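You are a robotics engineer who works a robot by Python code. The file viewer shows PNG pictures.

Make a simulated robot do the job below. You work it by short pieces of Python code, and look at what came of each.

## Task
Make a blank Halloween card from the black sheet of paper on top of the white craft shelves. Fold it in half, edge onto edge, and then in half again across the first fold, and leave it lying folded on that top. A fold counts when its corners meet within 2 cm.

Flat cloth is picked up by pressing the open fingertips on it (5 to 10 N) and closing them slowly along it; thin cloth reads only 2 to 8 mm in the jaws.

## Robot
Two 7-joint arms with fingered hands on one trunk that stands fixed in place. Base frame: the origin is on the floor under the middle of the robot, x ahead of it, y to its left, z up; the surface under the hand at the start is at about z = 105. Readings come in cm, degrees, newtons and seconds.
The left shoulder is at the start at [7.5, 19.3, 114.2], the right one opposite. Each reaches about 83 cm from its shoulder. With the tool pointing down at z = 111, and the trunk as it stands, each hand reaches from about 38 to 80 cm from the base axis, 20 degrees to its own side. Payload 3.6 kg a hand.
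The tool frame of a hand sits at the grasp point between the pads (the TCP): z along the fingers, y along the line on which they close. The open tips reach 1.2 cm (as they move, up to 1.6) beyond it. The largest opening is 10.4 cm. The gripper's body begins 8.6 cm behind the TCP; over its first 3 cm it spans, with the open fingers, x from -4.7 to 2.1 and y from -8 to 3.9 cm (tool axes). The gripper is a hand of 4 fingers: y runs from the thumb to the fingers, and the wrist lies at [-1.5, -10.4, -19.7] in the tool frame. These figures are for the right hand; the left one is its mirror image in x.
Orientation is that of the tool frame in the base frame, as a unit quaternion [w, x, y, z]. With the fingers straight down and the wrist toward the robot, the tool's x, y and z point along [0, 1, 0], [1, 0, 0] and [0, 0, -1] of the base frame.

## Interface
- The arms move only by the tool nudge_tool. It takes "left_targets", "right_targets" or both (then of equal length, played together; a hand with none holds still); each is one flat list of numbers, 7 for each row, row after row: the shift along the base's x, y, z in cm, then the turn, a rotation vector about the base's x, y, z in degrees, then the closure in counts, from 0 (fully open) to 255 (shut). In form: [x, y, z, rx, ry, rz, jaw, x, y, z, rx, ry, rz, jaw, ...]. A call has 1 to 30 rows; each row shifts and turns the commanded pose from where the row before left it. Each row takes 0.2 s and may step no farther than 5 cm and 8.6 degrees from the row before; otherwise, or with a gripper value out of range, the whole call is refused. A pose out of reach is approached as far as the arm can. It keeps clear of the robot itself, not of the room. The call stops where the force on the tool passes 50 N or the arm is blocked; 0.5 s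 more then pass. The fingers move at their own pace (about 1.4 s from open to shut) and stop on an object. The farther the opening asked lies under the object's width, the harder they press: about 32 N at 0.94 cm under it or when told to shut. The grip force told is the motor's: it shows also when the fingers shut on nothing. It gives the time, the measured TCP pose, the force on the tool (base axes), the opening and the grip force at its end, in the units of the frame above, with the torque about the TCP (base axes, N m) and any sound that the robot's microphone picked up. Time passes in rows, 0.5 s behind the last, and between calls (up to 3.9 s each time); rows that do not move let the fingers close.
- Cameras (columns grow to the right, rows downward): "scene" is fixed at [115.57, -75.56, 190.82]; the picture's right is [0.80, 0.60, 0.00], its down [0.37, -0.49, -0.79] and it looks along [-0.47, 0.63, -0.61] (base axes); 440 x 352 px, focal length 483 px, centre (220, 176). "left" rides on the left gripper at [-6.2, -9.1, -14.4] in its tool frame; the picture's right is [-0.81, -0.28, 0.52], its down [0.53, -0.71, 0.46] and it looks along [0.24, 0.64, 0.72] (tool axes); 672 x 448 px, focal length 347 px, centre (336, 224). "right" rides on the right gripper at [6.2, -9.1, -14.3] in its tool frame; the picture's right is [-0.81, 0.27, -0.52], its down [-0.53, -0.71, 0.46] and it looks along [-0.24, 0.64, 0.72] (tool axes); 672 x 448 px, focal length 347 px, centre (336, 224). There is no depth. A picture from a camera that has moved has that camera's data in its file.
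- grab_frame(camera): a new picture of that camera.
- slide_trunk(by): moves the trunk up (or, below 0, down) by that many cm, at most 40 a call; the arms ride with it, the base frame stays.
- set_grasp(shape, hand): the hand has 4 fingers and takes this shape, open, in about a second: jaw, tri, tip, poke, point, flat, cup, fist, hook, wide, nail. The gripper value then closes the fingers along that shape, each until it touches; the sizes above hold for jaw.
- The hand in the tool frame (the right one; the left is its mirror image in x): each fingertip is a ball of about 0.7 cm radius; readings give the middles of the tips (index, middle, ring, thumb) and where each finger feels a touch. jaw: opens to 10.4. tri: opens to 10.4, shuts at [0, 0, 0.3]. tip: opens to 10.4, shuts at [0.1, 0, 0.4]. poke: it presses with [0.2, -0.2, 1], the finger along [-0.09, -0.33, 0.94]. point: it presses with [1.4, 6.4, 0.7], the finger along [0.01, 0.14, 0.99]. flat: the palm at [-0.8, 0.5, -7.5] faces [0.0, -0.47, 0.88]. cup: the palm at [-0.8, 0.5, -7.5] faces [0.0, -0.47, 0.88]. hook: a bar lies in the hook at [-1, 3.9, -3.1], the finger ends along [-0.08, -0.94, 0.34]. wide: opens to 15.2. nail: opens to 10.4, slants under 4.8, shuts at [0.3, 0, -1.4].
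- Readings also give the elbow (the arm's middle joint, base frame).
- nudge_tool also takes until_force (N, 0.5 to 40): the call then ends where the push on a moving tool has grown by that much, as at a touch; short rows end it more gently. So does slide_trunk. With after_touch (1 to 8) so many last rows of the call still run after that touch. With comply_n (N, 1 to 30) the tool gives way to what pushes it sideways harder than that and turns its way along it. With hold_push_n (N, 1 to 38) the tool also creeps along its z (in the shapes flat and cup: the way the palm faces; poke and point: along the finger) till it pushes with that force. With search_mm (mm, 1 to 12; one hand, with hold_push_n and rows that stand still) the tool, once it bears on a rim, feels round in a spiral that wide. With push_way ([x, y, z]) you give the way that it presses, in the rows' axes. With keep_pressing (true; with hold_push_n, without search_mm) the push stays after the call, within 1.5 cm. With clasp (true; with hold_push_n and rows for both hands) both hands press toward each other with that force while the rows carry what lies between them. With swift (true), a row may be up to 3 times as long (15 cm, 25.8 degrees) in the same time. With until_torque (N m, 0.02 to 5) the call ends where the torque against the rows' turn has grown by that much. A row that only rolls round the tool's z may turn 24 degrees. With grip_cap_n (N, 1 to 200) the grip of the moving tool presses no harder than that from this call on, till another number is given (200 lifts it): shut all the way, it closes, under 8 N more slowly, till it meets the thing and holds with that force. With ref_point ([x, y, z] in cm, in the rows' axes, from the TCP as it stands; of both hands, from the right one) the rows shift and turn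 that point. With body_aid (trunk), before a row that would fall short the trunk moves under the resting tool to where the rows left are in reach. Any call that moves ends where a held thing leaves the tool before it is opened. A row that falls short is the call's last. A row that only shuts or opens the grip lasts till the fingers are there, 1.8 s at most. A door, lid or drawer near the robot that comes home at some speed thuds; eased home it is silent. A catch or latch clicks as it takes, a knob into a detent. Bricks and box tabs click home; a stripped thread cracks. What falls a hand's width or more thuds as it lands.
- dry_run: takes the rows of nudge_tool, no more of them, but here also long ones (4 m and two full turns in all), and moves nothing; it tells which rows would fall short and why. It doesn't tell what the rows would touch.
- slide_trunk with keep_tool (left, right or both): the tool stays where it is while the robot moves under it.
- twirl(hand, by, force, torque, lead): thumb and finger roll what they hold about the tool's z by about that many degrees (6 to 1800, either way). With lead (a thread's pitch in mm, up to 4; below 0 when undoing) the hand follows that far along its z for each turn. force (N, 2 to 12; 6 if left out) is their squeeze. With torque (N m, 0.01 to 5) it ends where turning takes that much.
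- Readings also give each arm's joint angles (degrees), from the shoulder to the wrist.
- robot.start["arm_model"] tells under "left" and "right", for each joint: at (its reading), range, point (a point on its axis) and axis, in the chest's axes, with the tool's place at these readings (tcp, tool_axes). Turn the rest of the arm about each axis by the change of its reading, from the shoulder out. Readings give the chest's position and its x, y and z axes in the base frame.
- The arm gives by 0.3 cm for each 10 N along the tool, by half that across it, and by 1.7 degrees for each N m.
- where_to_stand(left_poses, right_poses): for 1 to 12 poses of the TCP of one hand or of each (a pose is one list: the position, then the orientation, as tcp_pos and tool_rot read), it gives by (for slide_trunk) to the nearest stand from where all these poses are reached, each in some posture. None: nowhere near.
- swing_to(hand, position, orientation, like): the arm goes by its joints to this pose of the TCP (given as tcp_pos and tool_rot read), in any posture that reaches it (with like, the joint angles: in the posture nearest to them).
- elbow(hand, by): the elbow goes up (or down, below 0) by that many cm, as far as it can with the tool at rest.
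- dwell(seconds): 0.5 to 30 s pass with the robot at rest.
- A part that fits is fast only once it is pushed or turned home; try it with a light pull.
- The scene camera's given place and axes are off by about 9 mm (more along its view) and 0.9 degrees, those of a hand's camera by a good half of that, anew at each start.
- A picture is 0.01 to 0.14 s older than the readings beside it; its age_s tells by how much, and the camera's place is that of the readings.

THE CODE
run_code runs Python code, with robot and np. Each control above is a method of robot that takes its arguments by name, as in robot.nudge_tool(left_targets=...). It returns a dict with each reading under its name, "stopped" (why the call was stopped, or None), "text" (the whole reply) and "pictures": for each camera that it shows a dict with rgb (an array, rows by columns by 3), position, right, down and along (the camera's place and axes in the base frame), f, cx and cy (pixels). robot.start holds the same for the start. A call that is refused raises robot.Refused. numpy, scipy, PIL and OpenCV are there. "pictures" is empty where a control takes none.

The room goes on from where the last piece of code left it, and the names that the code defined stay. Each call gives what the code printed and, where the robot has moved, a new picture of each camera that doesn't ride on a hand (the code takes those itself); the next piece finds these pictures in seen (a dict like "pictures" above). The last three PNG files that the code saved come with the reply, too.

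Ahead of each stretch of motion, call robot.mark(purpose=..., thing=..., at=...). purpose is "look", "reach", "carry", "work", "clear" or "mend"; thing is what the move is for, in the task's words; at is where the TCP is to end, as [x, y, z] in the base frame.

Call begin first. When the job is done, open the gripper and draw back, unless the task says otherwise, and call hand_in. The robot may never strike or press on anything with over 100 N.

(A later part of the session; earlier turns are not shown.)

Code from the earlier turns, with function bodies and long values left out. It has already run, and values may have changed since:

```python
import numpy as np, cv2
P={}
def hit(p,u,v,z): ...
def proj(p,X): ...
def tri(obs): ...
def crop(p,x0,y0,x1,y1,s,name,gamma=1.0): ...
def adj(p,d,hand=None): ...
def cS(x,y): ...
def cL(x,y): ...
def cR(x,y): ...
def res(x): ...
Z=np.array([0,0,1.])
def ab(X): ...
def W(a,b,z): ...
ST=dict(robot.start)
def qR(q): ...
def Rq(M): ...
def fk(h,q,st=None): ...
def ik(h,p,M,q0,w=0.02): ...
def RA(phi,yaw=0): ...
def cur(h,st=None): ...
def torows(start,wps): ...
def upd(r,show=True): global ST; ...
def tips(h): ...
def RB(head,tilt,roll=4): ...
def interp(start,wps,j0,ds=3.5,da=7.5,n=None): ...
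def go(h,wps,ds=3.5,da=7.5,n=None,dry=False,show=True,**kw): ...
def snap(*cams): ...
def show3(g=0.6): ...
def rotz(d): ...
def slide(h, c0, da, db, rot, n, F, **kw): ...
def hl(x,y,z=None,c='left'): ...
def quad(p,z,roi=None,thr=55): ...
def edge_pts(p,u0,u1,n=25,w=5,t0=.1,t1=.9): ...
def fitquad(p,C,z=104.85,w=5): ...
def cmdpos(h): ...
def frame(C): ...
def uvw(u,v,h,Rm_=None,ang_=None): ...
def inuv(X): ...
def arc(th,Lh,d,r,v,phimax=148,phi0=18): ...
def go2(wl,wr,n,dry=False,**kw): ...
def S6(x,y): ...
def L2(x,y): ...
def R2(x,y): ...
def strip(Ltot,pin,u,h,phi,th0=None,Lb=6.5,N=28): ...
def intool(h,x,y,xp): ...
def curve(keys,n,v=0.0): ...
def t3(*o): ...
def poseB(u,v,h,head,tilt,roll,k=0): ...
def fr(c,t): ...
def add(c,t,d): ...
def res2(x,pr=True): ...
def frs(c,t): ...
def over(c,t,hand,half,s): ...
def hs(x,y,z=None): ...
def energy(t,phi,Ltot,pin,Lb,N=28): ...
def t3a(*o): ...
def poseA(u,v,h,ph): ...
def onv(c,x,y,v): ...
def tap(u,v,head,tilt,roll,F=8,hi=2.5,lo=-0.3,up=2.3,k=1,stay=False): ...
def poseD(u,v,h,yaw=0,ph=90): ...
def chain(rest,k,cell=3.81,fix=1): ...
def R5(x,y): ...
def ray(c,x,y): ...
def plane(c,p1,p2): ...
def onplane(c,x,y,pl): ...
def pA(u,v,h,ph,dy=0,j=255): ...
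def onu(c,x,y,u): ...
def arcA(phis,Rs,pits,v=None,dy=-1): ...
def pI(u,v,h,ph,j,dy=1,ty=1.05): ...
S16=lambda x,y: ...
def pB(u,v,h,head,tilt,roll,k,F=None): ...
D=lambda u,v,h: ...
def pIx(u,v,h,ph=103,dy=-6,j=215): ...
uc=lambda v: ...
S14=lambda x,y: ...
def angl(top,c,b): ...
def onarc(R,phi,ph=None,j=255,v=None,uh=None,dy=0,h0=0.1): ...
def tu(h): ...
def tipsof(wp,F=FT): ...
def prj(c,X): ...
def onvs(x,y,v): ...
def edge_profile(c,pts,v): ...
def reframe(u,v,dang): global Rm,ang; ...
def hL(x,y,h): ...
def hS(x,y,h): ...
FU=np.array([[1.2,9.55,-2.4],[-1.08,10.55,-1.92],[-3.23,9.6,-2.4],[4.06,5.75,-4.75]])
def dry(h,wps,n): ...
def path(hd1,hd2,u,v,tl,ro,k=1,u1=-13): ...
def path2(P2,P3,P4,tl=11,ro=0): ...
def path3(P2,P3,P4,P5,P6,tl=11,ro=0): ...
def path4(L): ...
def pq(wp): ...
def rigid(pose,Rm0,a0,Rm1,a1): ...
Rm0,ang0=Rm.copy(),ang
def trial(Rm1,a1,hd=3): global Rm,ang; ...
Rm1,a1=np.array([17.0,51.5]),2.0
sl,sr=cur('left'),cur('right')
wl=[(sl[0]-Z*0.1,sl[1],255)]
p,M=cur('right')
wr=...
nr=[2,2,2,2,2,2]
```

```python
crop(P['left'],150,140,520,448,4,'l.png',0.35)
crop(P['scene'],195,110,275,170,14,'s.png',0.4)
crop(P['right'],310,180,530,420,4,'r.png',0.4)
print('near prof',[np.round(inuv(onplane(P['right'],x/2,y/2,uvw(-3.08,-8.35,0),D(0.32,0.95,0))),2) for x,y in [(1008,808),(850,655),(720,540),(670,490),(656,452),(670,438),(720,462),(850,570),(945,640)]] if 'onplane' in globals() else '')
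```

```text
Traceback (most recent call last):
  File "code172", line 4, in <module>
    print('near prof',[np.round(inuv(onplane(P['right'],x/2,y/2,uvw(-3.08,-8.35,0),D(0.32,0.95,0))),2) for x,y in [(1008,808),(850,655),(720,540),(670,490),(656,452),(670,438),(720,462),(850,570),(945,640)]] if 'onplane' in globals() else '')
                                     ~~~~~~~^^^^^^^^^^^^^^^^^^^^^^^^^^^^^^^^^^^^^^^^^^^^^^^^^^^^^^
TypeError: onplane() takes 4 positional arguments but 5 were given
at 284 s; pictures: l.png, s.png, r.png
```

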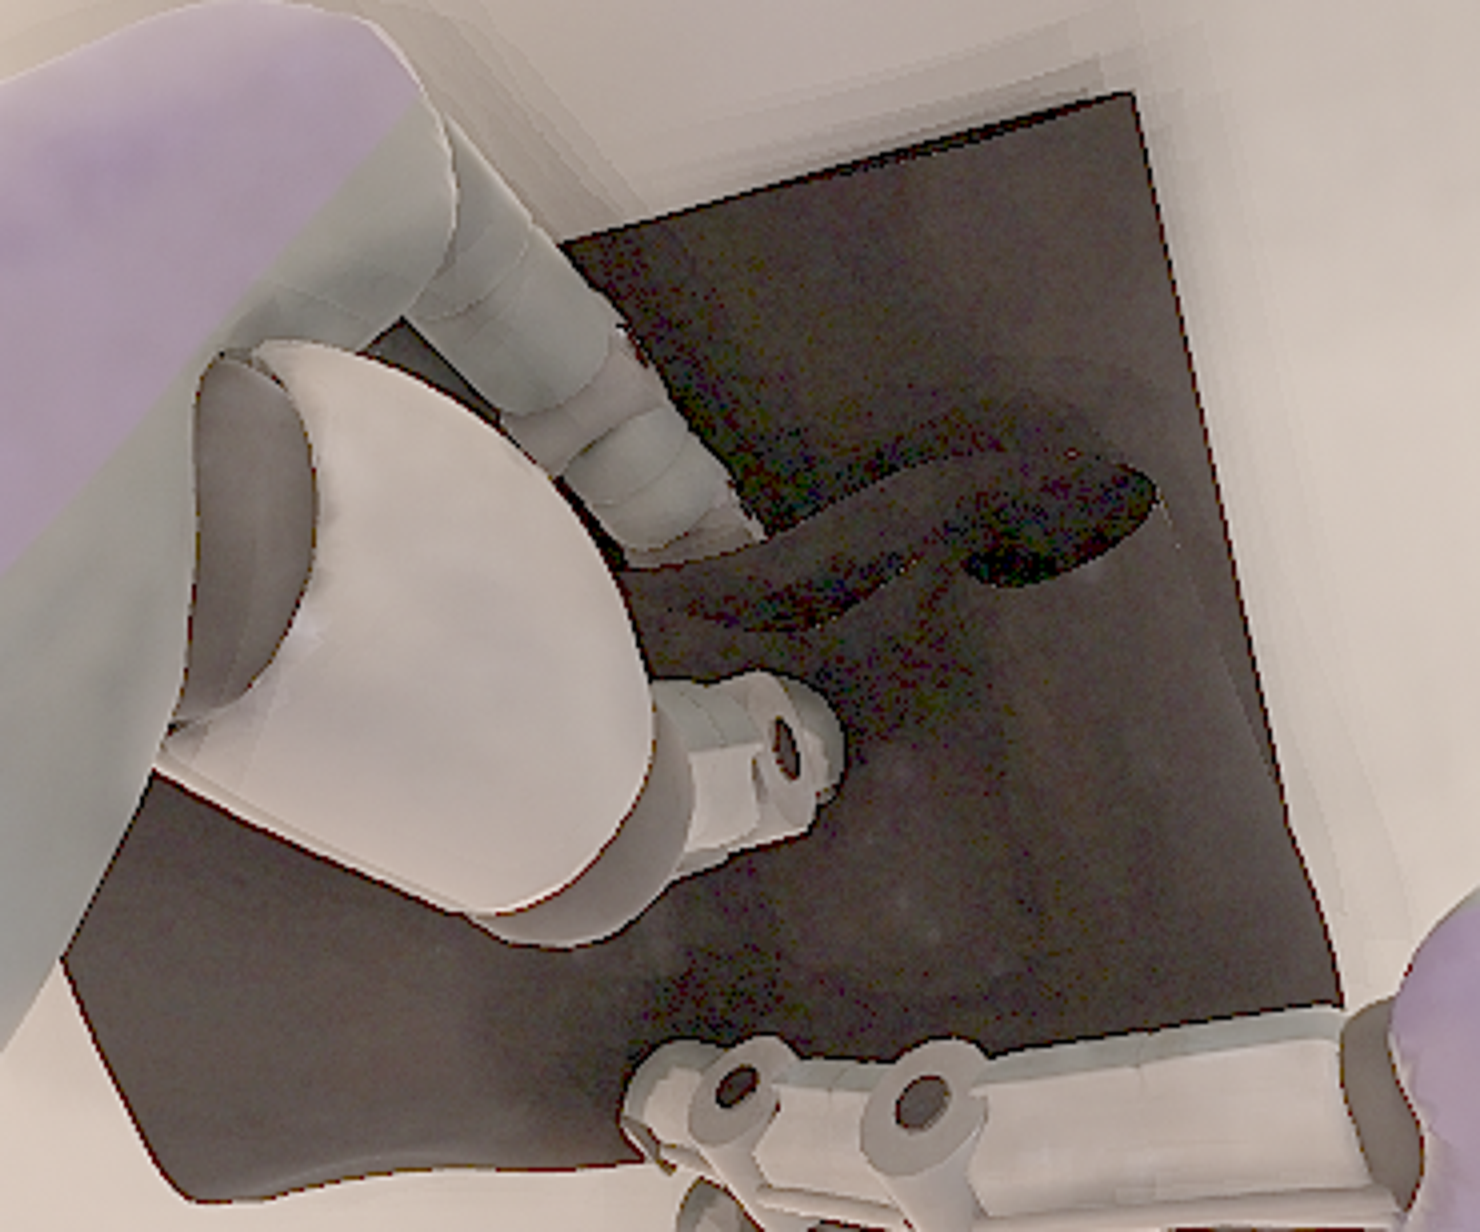

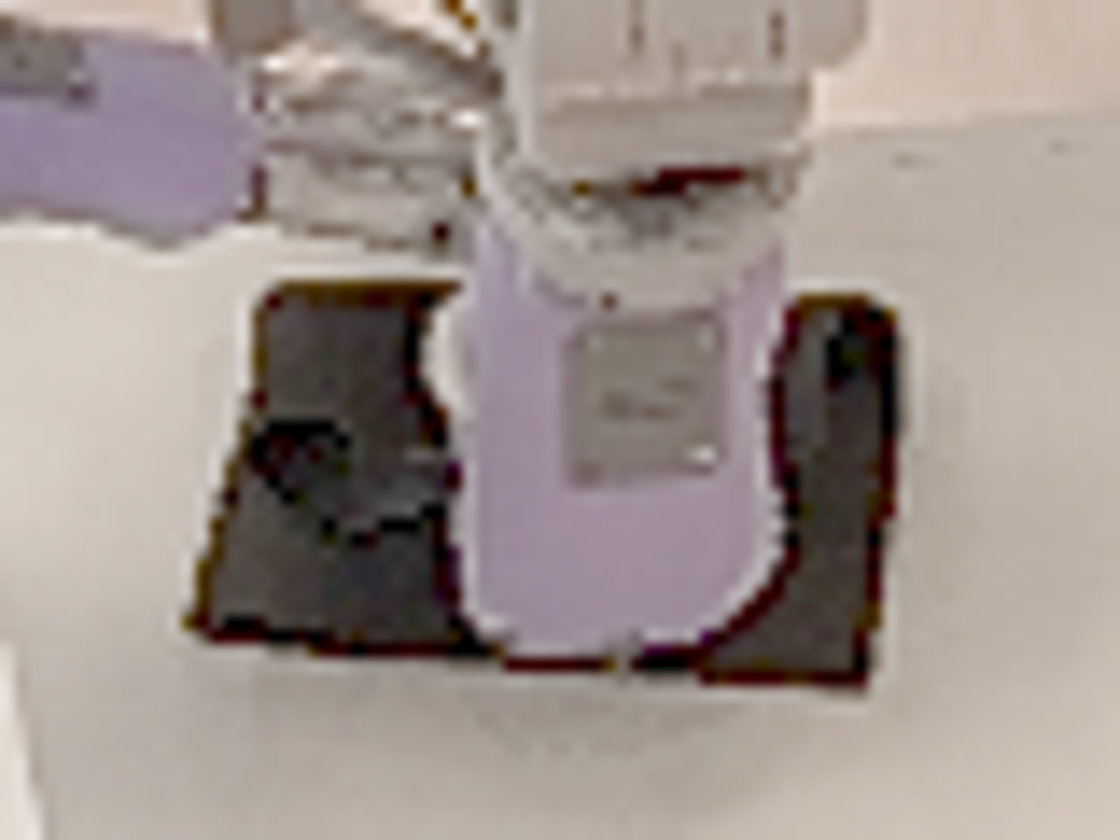

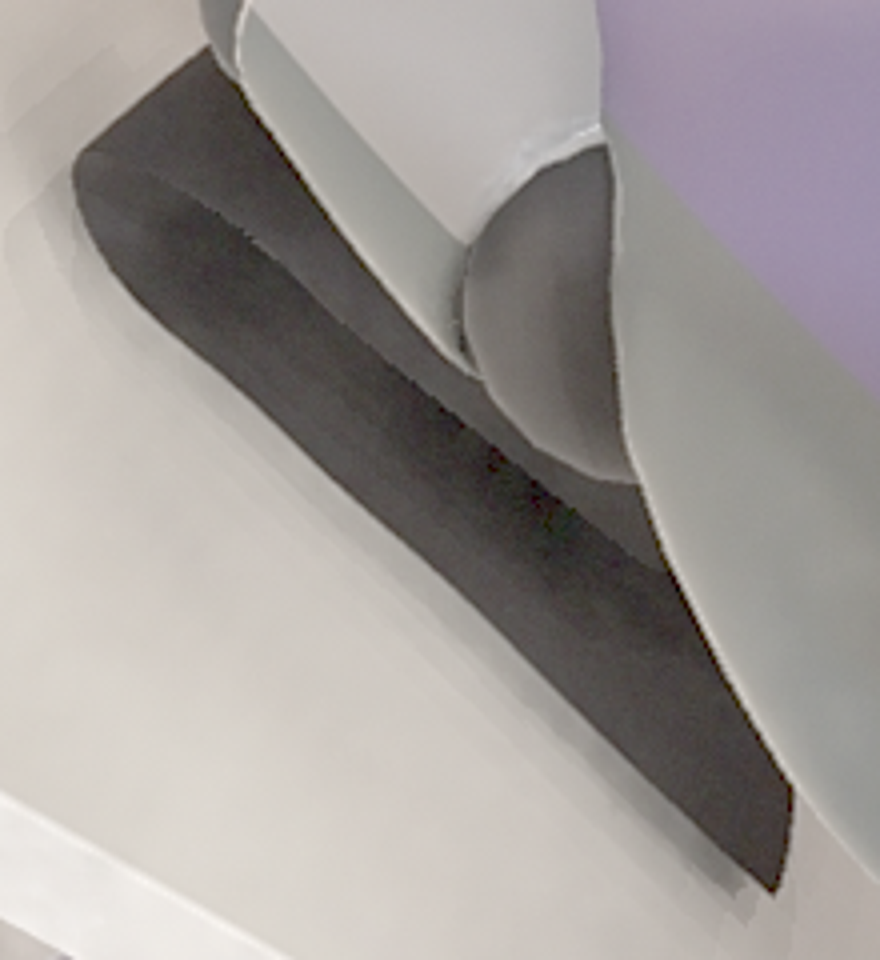

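```python
FC=np.array(ST['right_fingertips']);print(FC)
def arcpt(c,q,d):
    x=np.array(q)-c;t=np.radians(d);return c+np.array([x[0]*np.cos(t)-x[1]*np.sin(t),x[0]*np.sin(t)+x[1]*np.cos(t)])
pin=np.array([-6.4,-1.3])
for hd in (-3,0,2):
    w=[pB(-12.0,3.6,4.9,hd,11,0,1,FC),pB(-11.0,6.1,5.0,hd,11,0,1,FC),pB(-11.2,6.2,2.5,hd,11,0,1,FC),pB(-11.35,6.25,1.0,hd,11,0,1,FC)]
    w2=[pB(*arcpt(pin,(-11.35,6.25),d),1.0,hd+d*0.3,11,0,1,FC) for d in (9,18)]
    print(hd,dry('right',w+w2,[2,2,3,3,2,2]))
print(arcpt(pin,(-11.35,6.25),18))
```

```text
[[ 1.23  9.63 -2.45]
 [-1.07 10.58 -2.  ]
 [-3.22  9.65 -2.42]
 [ 4.17  5.74 -4.65]]
-3 every row is in reach
0 every row is in reach
2 every row is in reach
[-13.44   4.35]
at 284 s; pictures: scene
```

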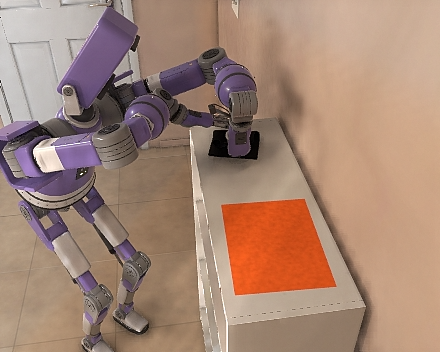

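```python
hd=-2
w=[pB(-12.0,3.5,4.9,0,11,0,1,FC),pB(-11.0,6.1,5.2,hd,11,0,1,FC),pB(-11.1,6.15,3.0,hd,11,0,1,FC)]
w2=[pB(-11.3,6.25,1.6,hd,11,0,1,FC),pB(-11.35,6.25,0.4,hd,11,0,1,FC)]
robot.mark(purpose='mend',thing='black sheet of paper',at=[float(x) for x in w2[-1][0]])
r=go('right',w+w2,n=[2,2,3,3,4],until_force=4)
print(tu('left'));print(tu('right'))
show3()
```

```text
t 288.2 stopped: stopped in row 14 (right hand): the force on the tool changed by as much as was asked; the commanded pose now lies on the row's line, as far along as the tool got
left abz [ 10.73  50.13 106.2 ] F [1.27 1.27 6.6 ] gap 0.37 grip 3.5 q [148.4, 45.9, -107.9, 92.2, 109.3, -110.5, 0.6]
right abz [  4.31  47.8  101.13] F [-0.28 -0.71  2.4 ] gap 9.6 grip 0.0 q [134.7, -14.4, -93.5, 102.3, -133.8, 68.2, -93.5]
[[-6.36 -1.37  0.71]
 [-1.89 -0.34  4.67]
 [-1.6   1.35  5.21]
 [-7.2  -1.06  1.91]]
[[-13.79   5.17   1.45]
 [-11.42   6.15   1.26]
 [ -9.53   5.16   1.4 ]
 [-16.87   0.88   2.32]]
at 288 s; pictures: scene, s.png, l.png, r.png
```

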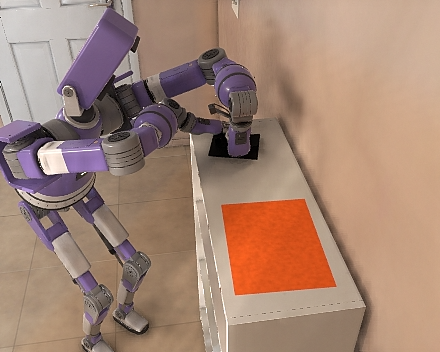

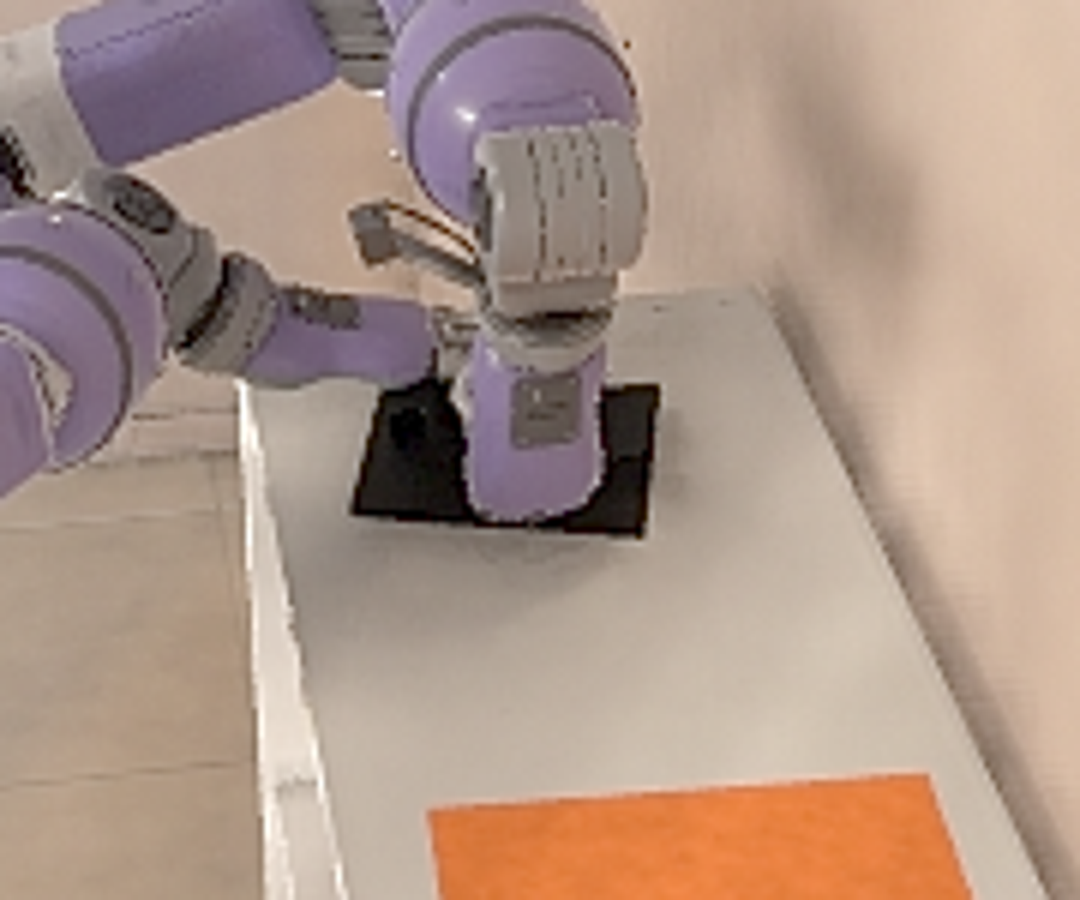

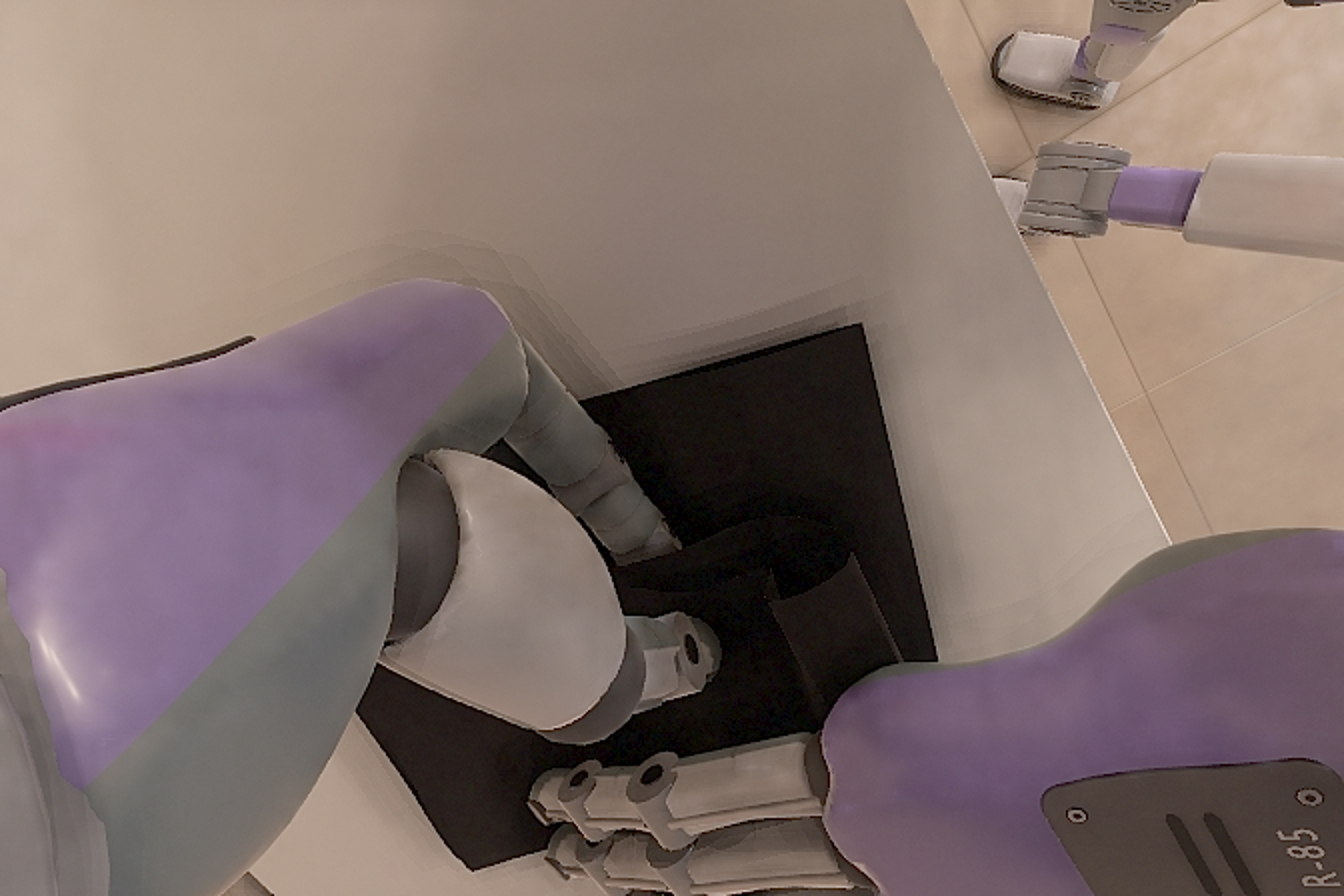

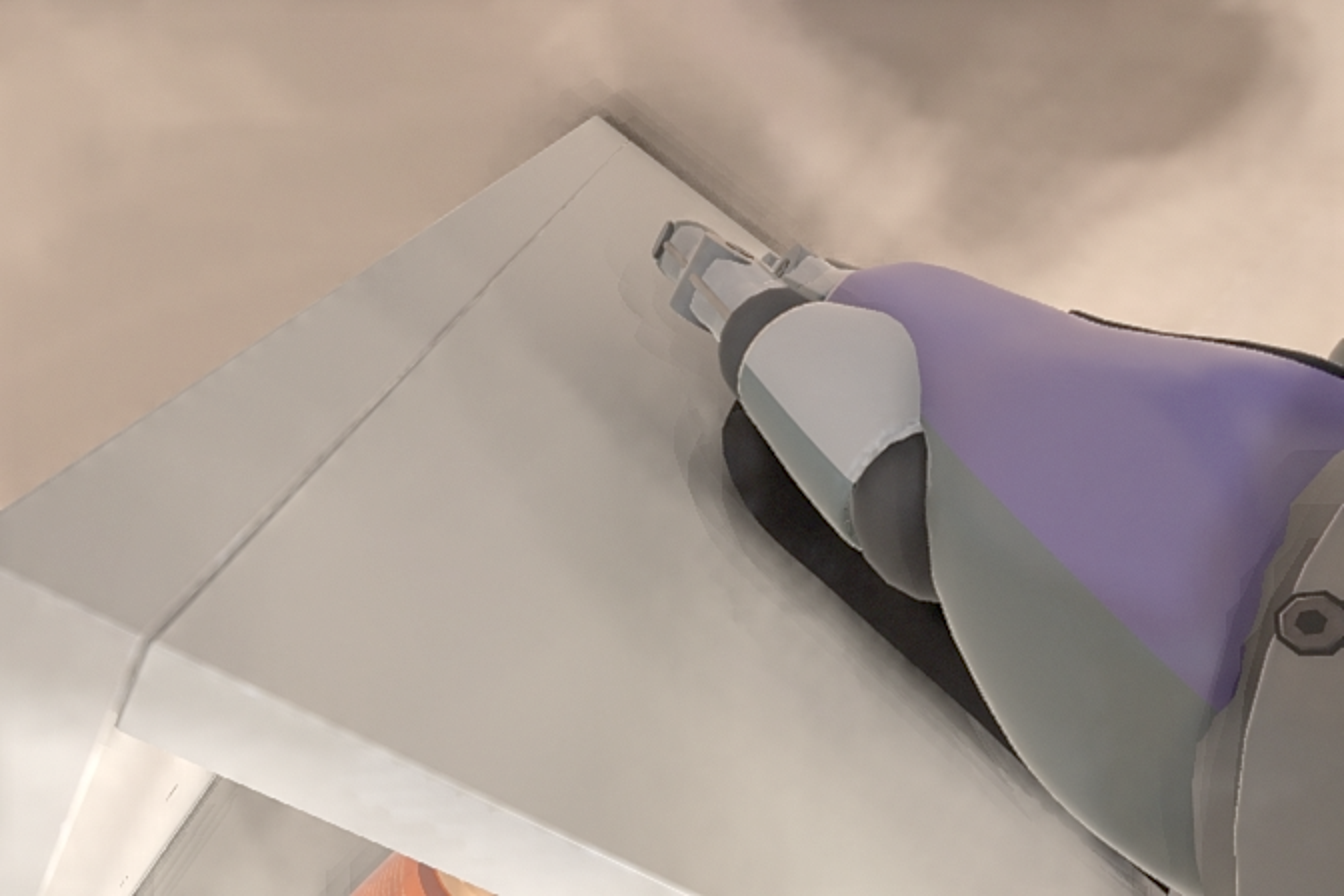

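```python
crop(P['left'],150,140,520,448,4,'l.png',0.3)
crop(P['scene'],195,110,275,170,14,'s.png',0.35)
def card(X,o=(-0.8,-1.37),d=18.1):
    x=np.array(X[:2])-o;t=np.radians(d);return np.round([x[0]*np.cos(t)-x[1]*np.sin(t),x[0]*np.sin(t)+x[1]*np.cos(t),X[2]],2)
print('far nose',card(t3(L2(472,871),S6(660,386))[0]),card(hL(472,871,0.3)))
print('far edge',[card(hL(x,y,h)) for x,y,h in [(357,712,0.5),(410,790,0.5),(357,712,1.5)]])
print('flap near corner',[card(hL(853,553,h)) for h in (2,3,4)])
print('ridge',[card(hL(772,598,h)) for h in (2,3,4)],[card(hL(770,570,h)) for h in (2,3)])
print('base corner',card(hL(861,323,0.3)),card(hS(643,537,0)))
print([card(t) for t in tu('right')],[card(t) for t in tu('left')])
```

```text
far nose [-12.58   7.46   1.18] [-13.8    8.39   0.3 ]
far edge [array([-6.89,  9.12,  0.5 ]), array([-10.01,   8.81,   0.5 ]), array([-6.24,  8.23,  1.5 ])]
flap near corner [array([-4.71, -5.85,  2.  ]), array([-4.14, -5.8 ,  3.  ]), array([-3.58, -5.76,  4.  ])]
ridge [array([-5.39, -3.76,  2.  ]), array([-4.77, -3.85,  3.  ]), array([-4.16, -3.95,  4.  ])] [array([-4.65, -3.91,  2.  ]), array([-4.08, -4.  ,  3.  ])]
base corner [ 0.05 -7.4   0.3 ] [0.17 7.39 0.  ]
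[array([-14.38,   2.18,   1.45]), array([-12.43,   3.85,   1.26]), array([-10.33,   3.49,   1.4 ]), array([-15.97,  -2.85,   2.32])] [array([-5.28, -1.73,  0.71]), array([-1.36,  0.64,  4.67]), array([-1.61,  2.34,  5.21]), array([-6.18, -1.69,  1.91])]
at 288 s; pictures: l.png, s.png
```

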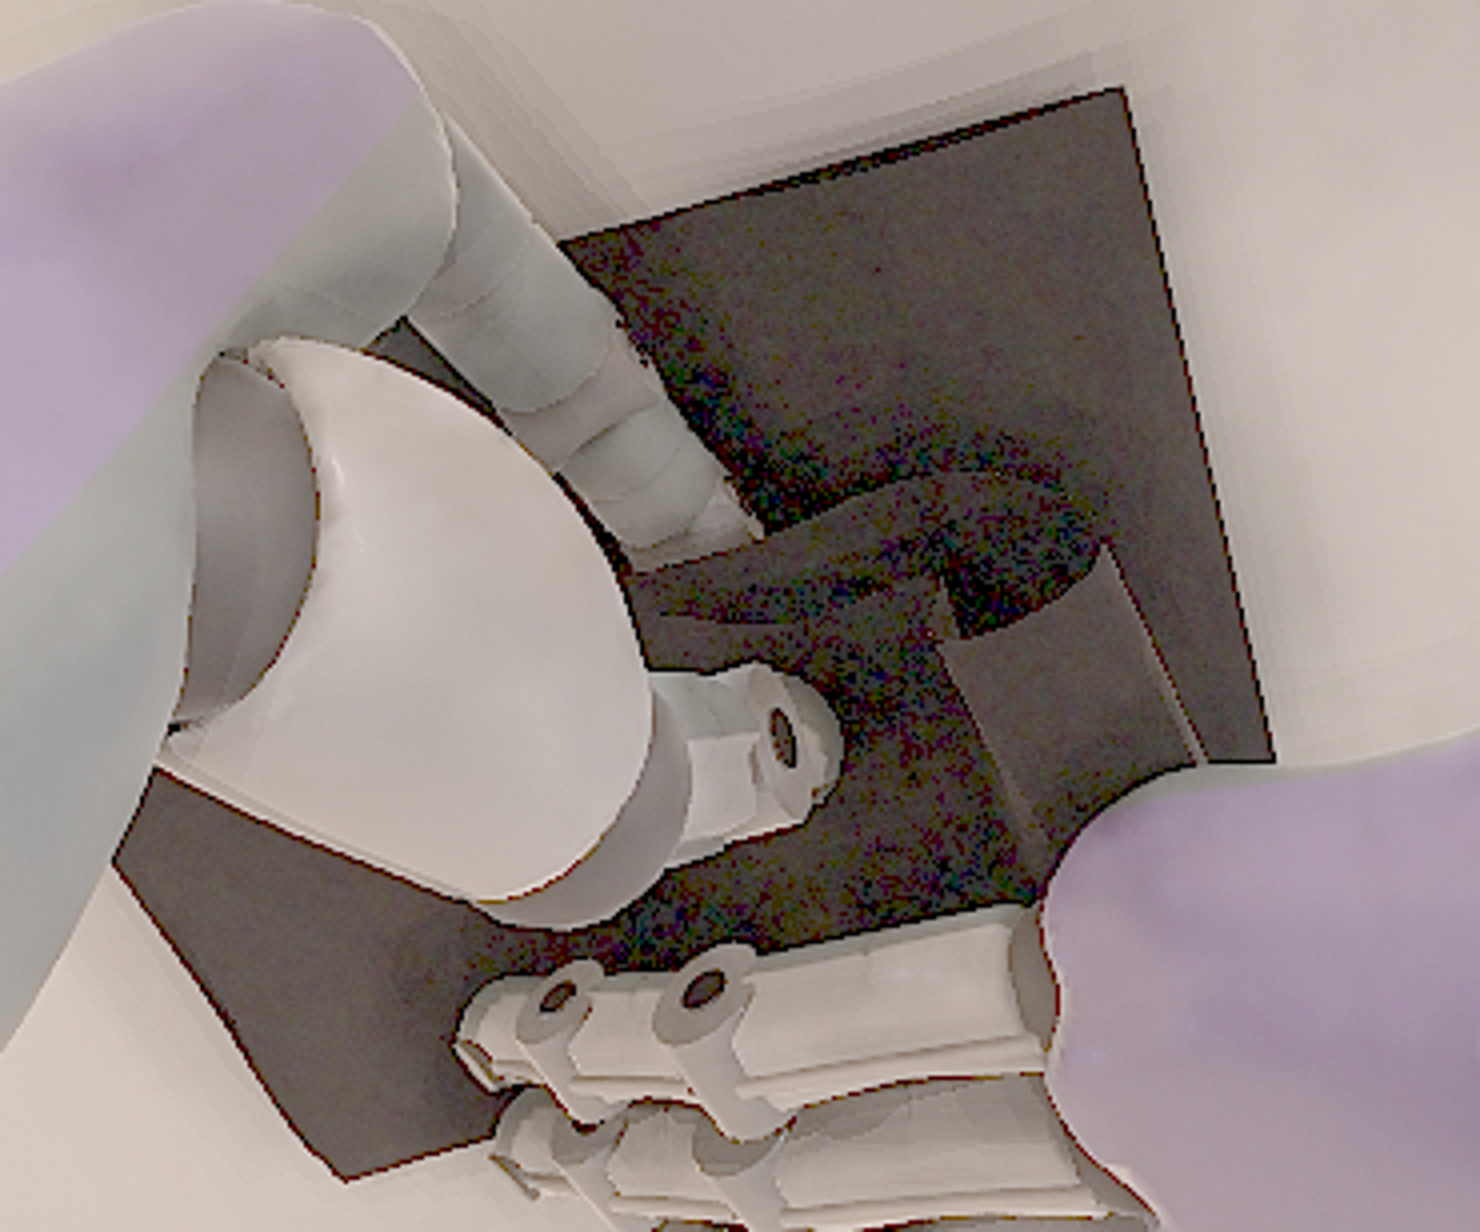

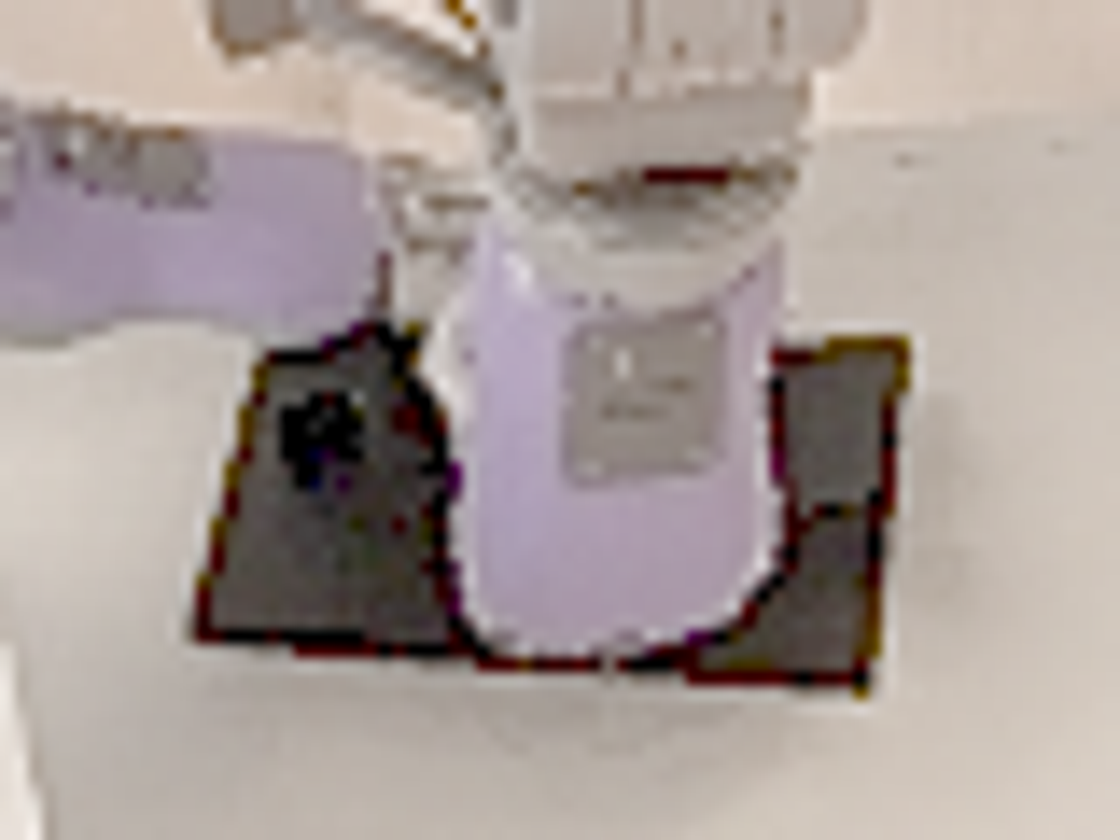

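```python
FC=np.array(ST['right_fingertips'])
t0=tu('right')[1];pin=tu('left')[0][:2]
p,M=cur('right')
def rotB(d,dh,dz):
    q=arcpt(pin,t0[:2],d);M2=rotz(dh)@M
    return (uvw(q[0],q[1],t0[2]+dz)-M2@FC[1],M2,0)
w=[rotB(0,0,-0.25),rotB(6,3.3,-0.25),rotB(12,6.7,-0.25),rotB(18.5,10,-0.25)]
print(dry('right',w,[1,2,2,2]))
robot.mark(purpose='mend',thing='black sheet of paper',at=[float(x) for x in w[-1][0]])
r=go('right',w,n=[1,2,2,2])
print(tu('left'));print(tu('right'))
show3()
```

```text
every row is in reach
t 290.1 stopped: None
left abz [ 10.73  50.13 106.35] F [ 0.14 -0.85  5.1 ] gap 0.37 grip 4.2 q [148.4, 45.9, -107.9, 92.2, 109.4, -110.6, 0.7]
right abz [  4.11  45.53 100.92] F [2.19 0.78 2.3 ] gap 9.6 grip 0.1 q [134.0, -9.2, -93.5, 107.9, -133.2, 60.8, -99.6]
[[-6.37 -1.37  0.86]
 [-1.88 -0.33  4.8 ]
 [-1.6   1.37  5.34]
 [-7.17 -1.2   2.03]]
[[-15.48   2.67   1.16]
 [-13.34   3.94   0.96]
 [-10.86   3.57   1.28]
 [-17.78  -2.07   2.09]]
at 290 s; pictures: scene, s.png, l.png, r.png
```

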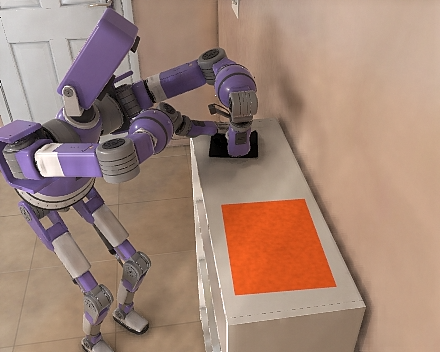

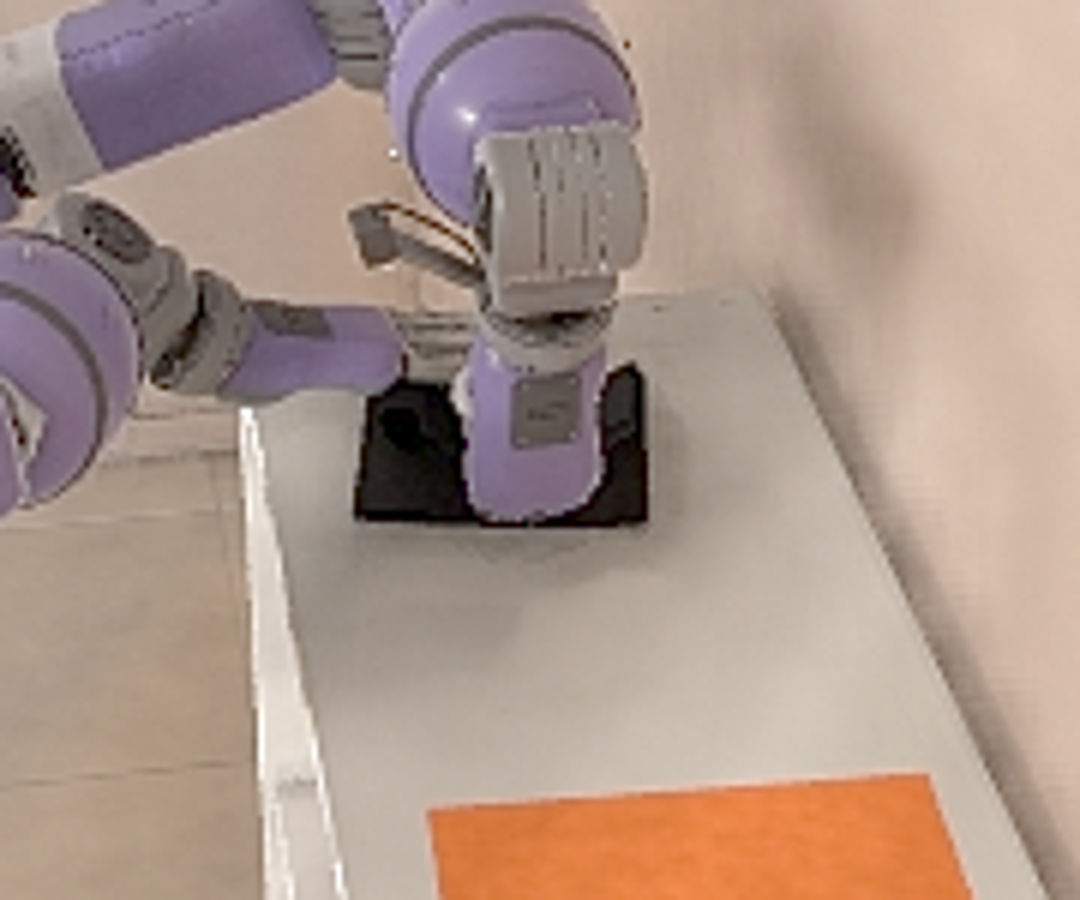

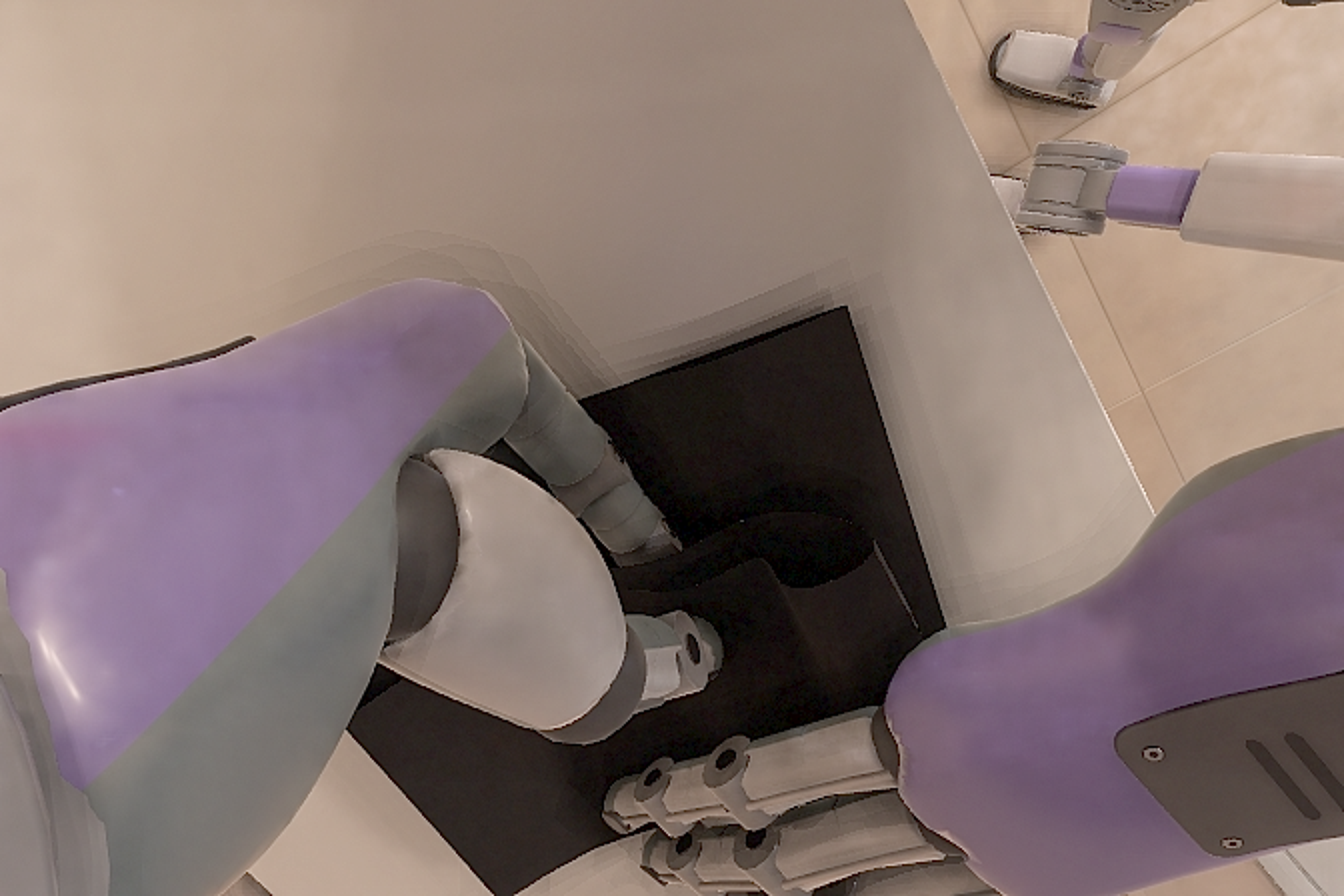

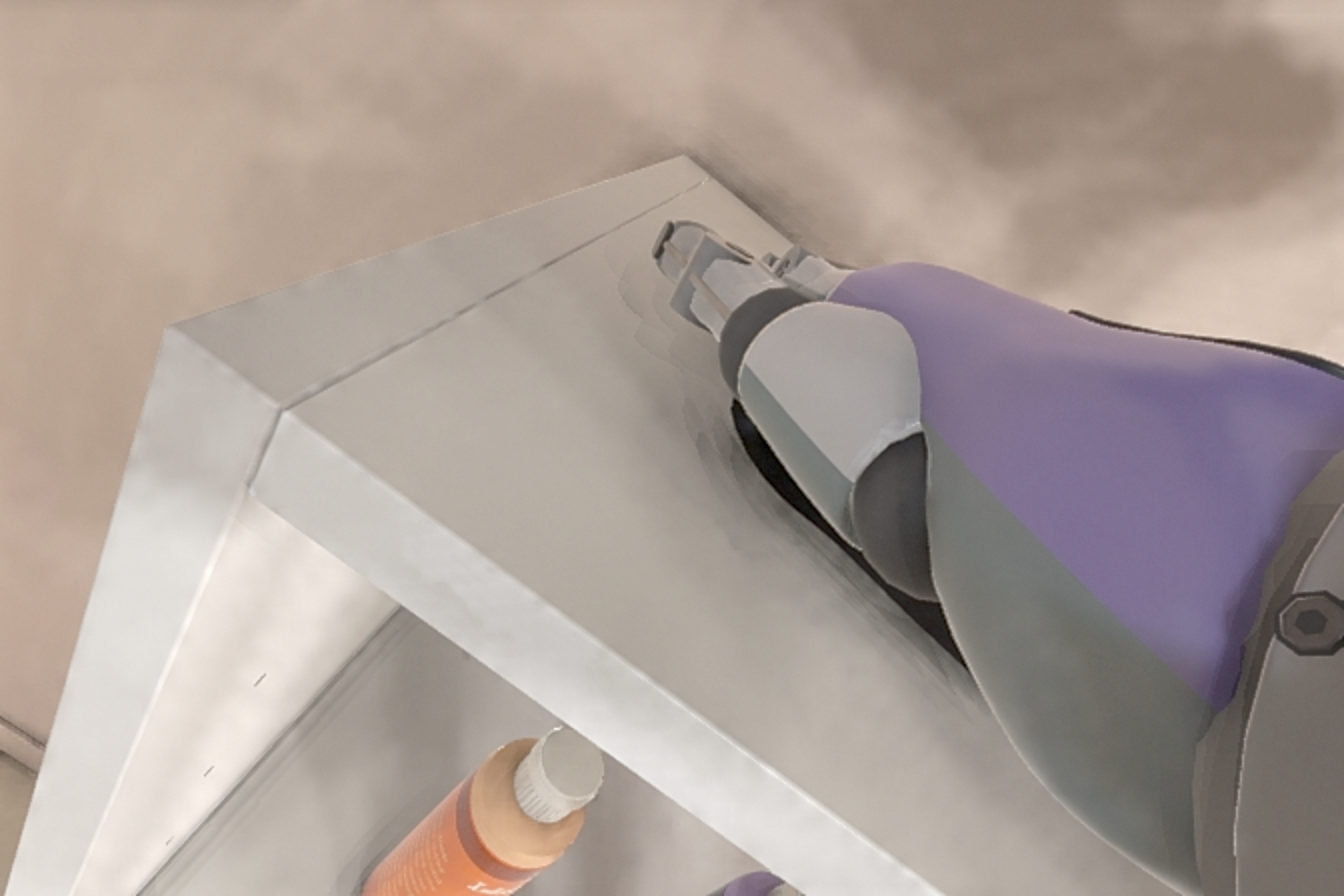

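```python
c1=hL(847,306,0.4);c2=hS(648,522,0);print(c1,c2,hS(354,520,0.3),hL(944,628,0.2),hL(582,399,0.4))
d=np.degrees(np.arctan2(c2[0]-c1[0],c2[1]-c1[1]));o=(c1[:2]+c2[:2])/2;print(d,o)
cd=lambda X:card(X,o,d)
print('far nose',cd(t3(L2(505,900),S6(636,362))[0]),'far flap corner',cd(t3(L2(348,730),S6(645,420))[0]),[cd(hL(348,730,h)) for h in (1,2,3)])
print('nose sil',[cd(hL(x,y,0.6)) for x,y in [(512,893),(580,860),(650,830)]])
print('flap near corner',[cd(hL(874,541,h)) for h in (2,3,4)])
print([cd(t) for t in tu('right')],[cd(t) for t in tu('left')])
crop(P['left'],150,140,520,448,4,'l.png',0.3)
crop(P['scene'],195,110,275,170,14,'s.png',0.35)
```

```text
[-2.47 -8.38  0.4 ] [0.43 6.18 0.  ] [-2.22 -8.59  0.3 ] [-11.31  -6.12   0.2 ] [-0.76 -2.03  0.4 ]
11.264519712449543 [-1.02 -1.1 ]
far nose [-11.64   7.3    2.34] far flap corner [-4.26  7.34  3.39] [array([-5.61,  9.69,  1.  ]), array([-5.05,  8.7 ,  2.  ]), array([-4.47,  7.71,  3.  ])]
nose sil [array([-13.37,   8.6 ,   0.6 ]), array([-12.83,   5.86,   0.6 ]), array([-12.47,   3.27,   0.6 ])]
flap near corner [array([-4.95, -6.03,  2.  ]), array([-4.38, -6.  ,  3.  ]), array([-3.83, -5.98,  4.  ])]
[array([-14.92,   0.87,   1.16]), array([-13.07,   2.54,   0.96]), array([-10.56,   2.66,   1.28]), array([-16.25,  -4.23,   2.09])] [array([-5.19, -1.31,  0.86]), array([-0.99,  0.59,  4.8 ]), array([-1.05,  2.31,  5.34]), array([-6.01, -1.3 ,  2.03])]
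at 290 s; pictures: l.png, s.png
```

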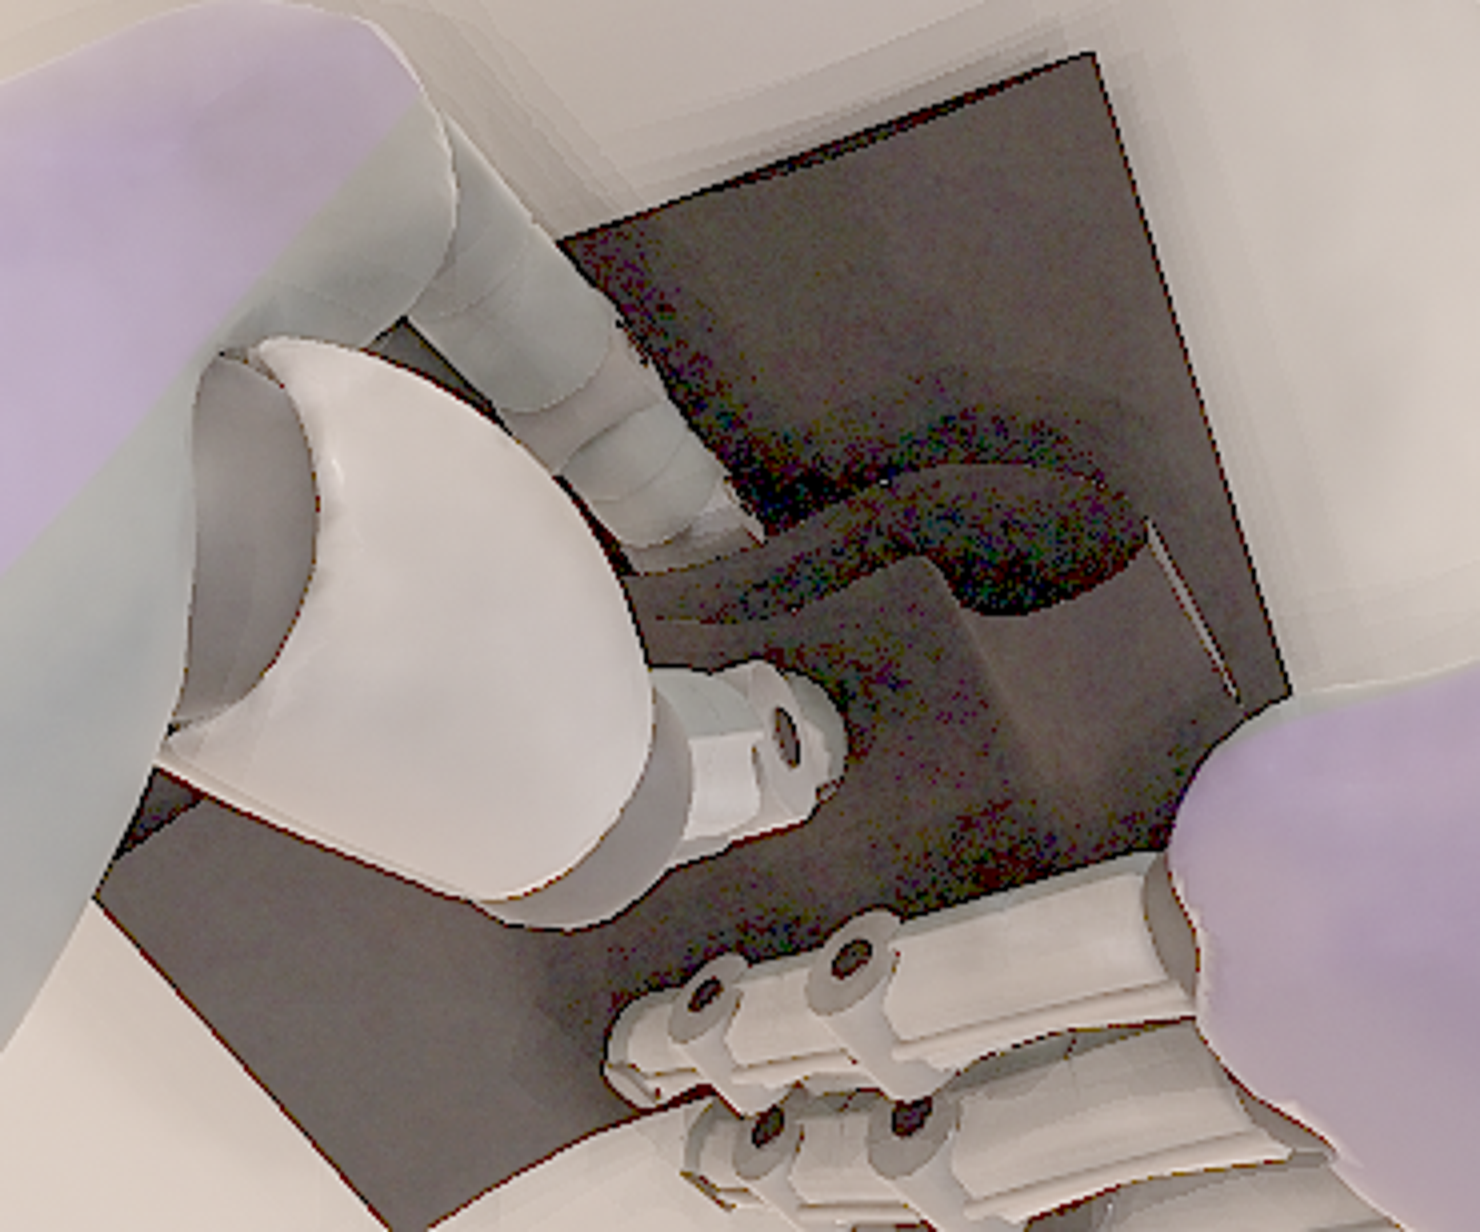

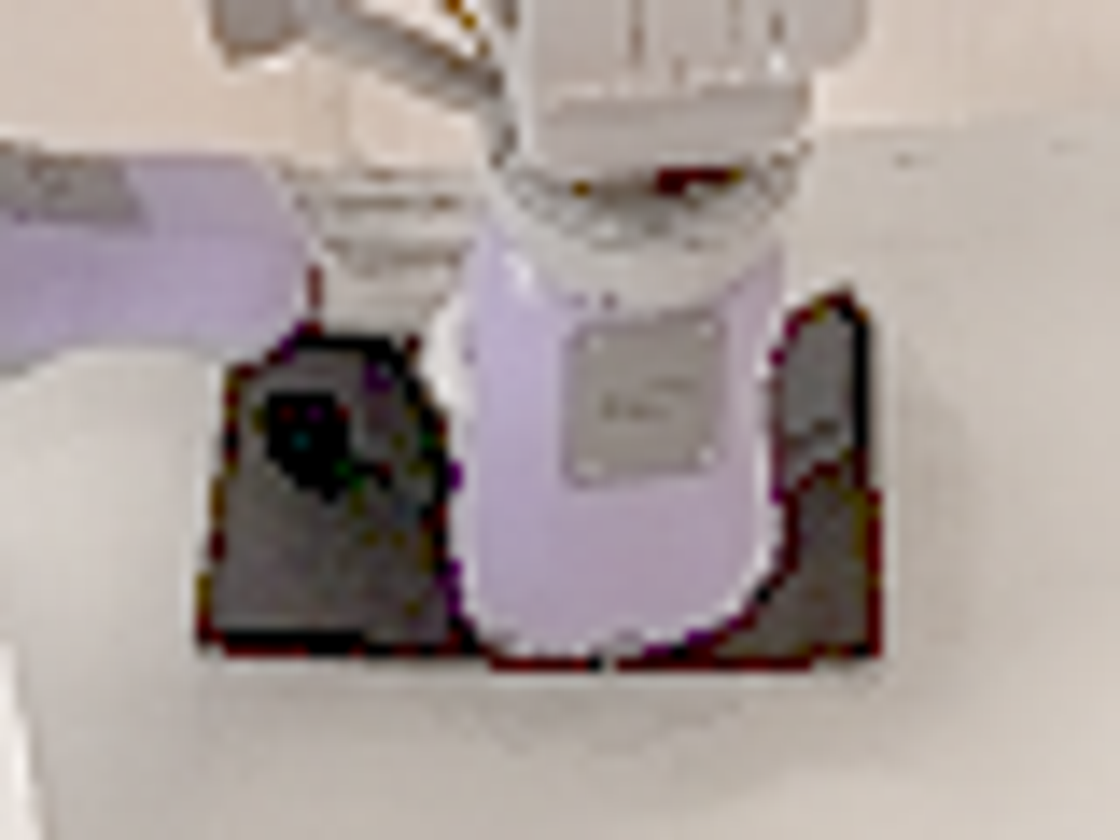

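```python
reframe(-1.02,-1.1,-11.26)
print(tu('left'),tu('right'))
p,M=cur('right')
for h2,hd3,hd4 in [(4.8,25,31),(4.3,27,33),(4.8,29,35)]:
    w=[(p+D(-0.2,-0.2,2.4),M,0)]+[pB(*q,1,FU) for q in [(-13.2,-1.0,h2,21,11,0),(-12.6,-6.5,h2-0.3,hd3,11,0),(-7.5,-10.0,4.3,hd4,12,0),(-1.6,-9.3,3.6,34,13,-2),(-0.9,-4.3,2.6,34,13,-3)]]
    print(dry('right',w,[2,2,2,2,2,2]))
print(tipsof(w[-1],FU))
```

```text
[16.02 50.37] -9.26
[[-5.19 -1.31  0.86]
 [-0.99  0.58  4.8 ]
 [-1.05  2.31  5.34]
 [-6.01 -1.29  2.03]] [[-14.92   0.87   1.16]
 [-13.07   2.54   0.96]
 [-10.57   2.66   1.28]
 [-16.25  -4.22   2.09]]
every row is in reach
every row is in reach
every row is in reach
[[ -2.19  -6.48   2.69]
 [ -0.9   -4.3    2.6 ]
 [  1.45  -3.97   2.93]
 [ -2.22 -11.66   3.82]]
at 292 s; pictures: scene
```

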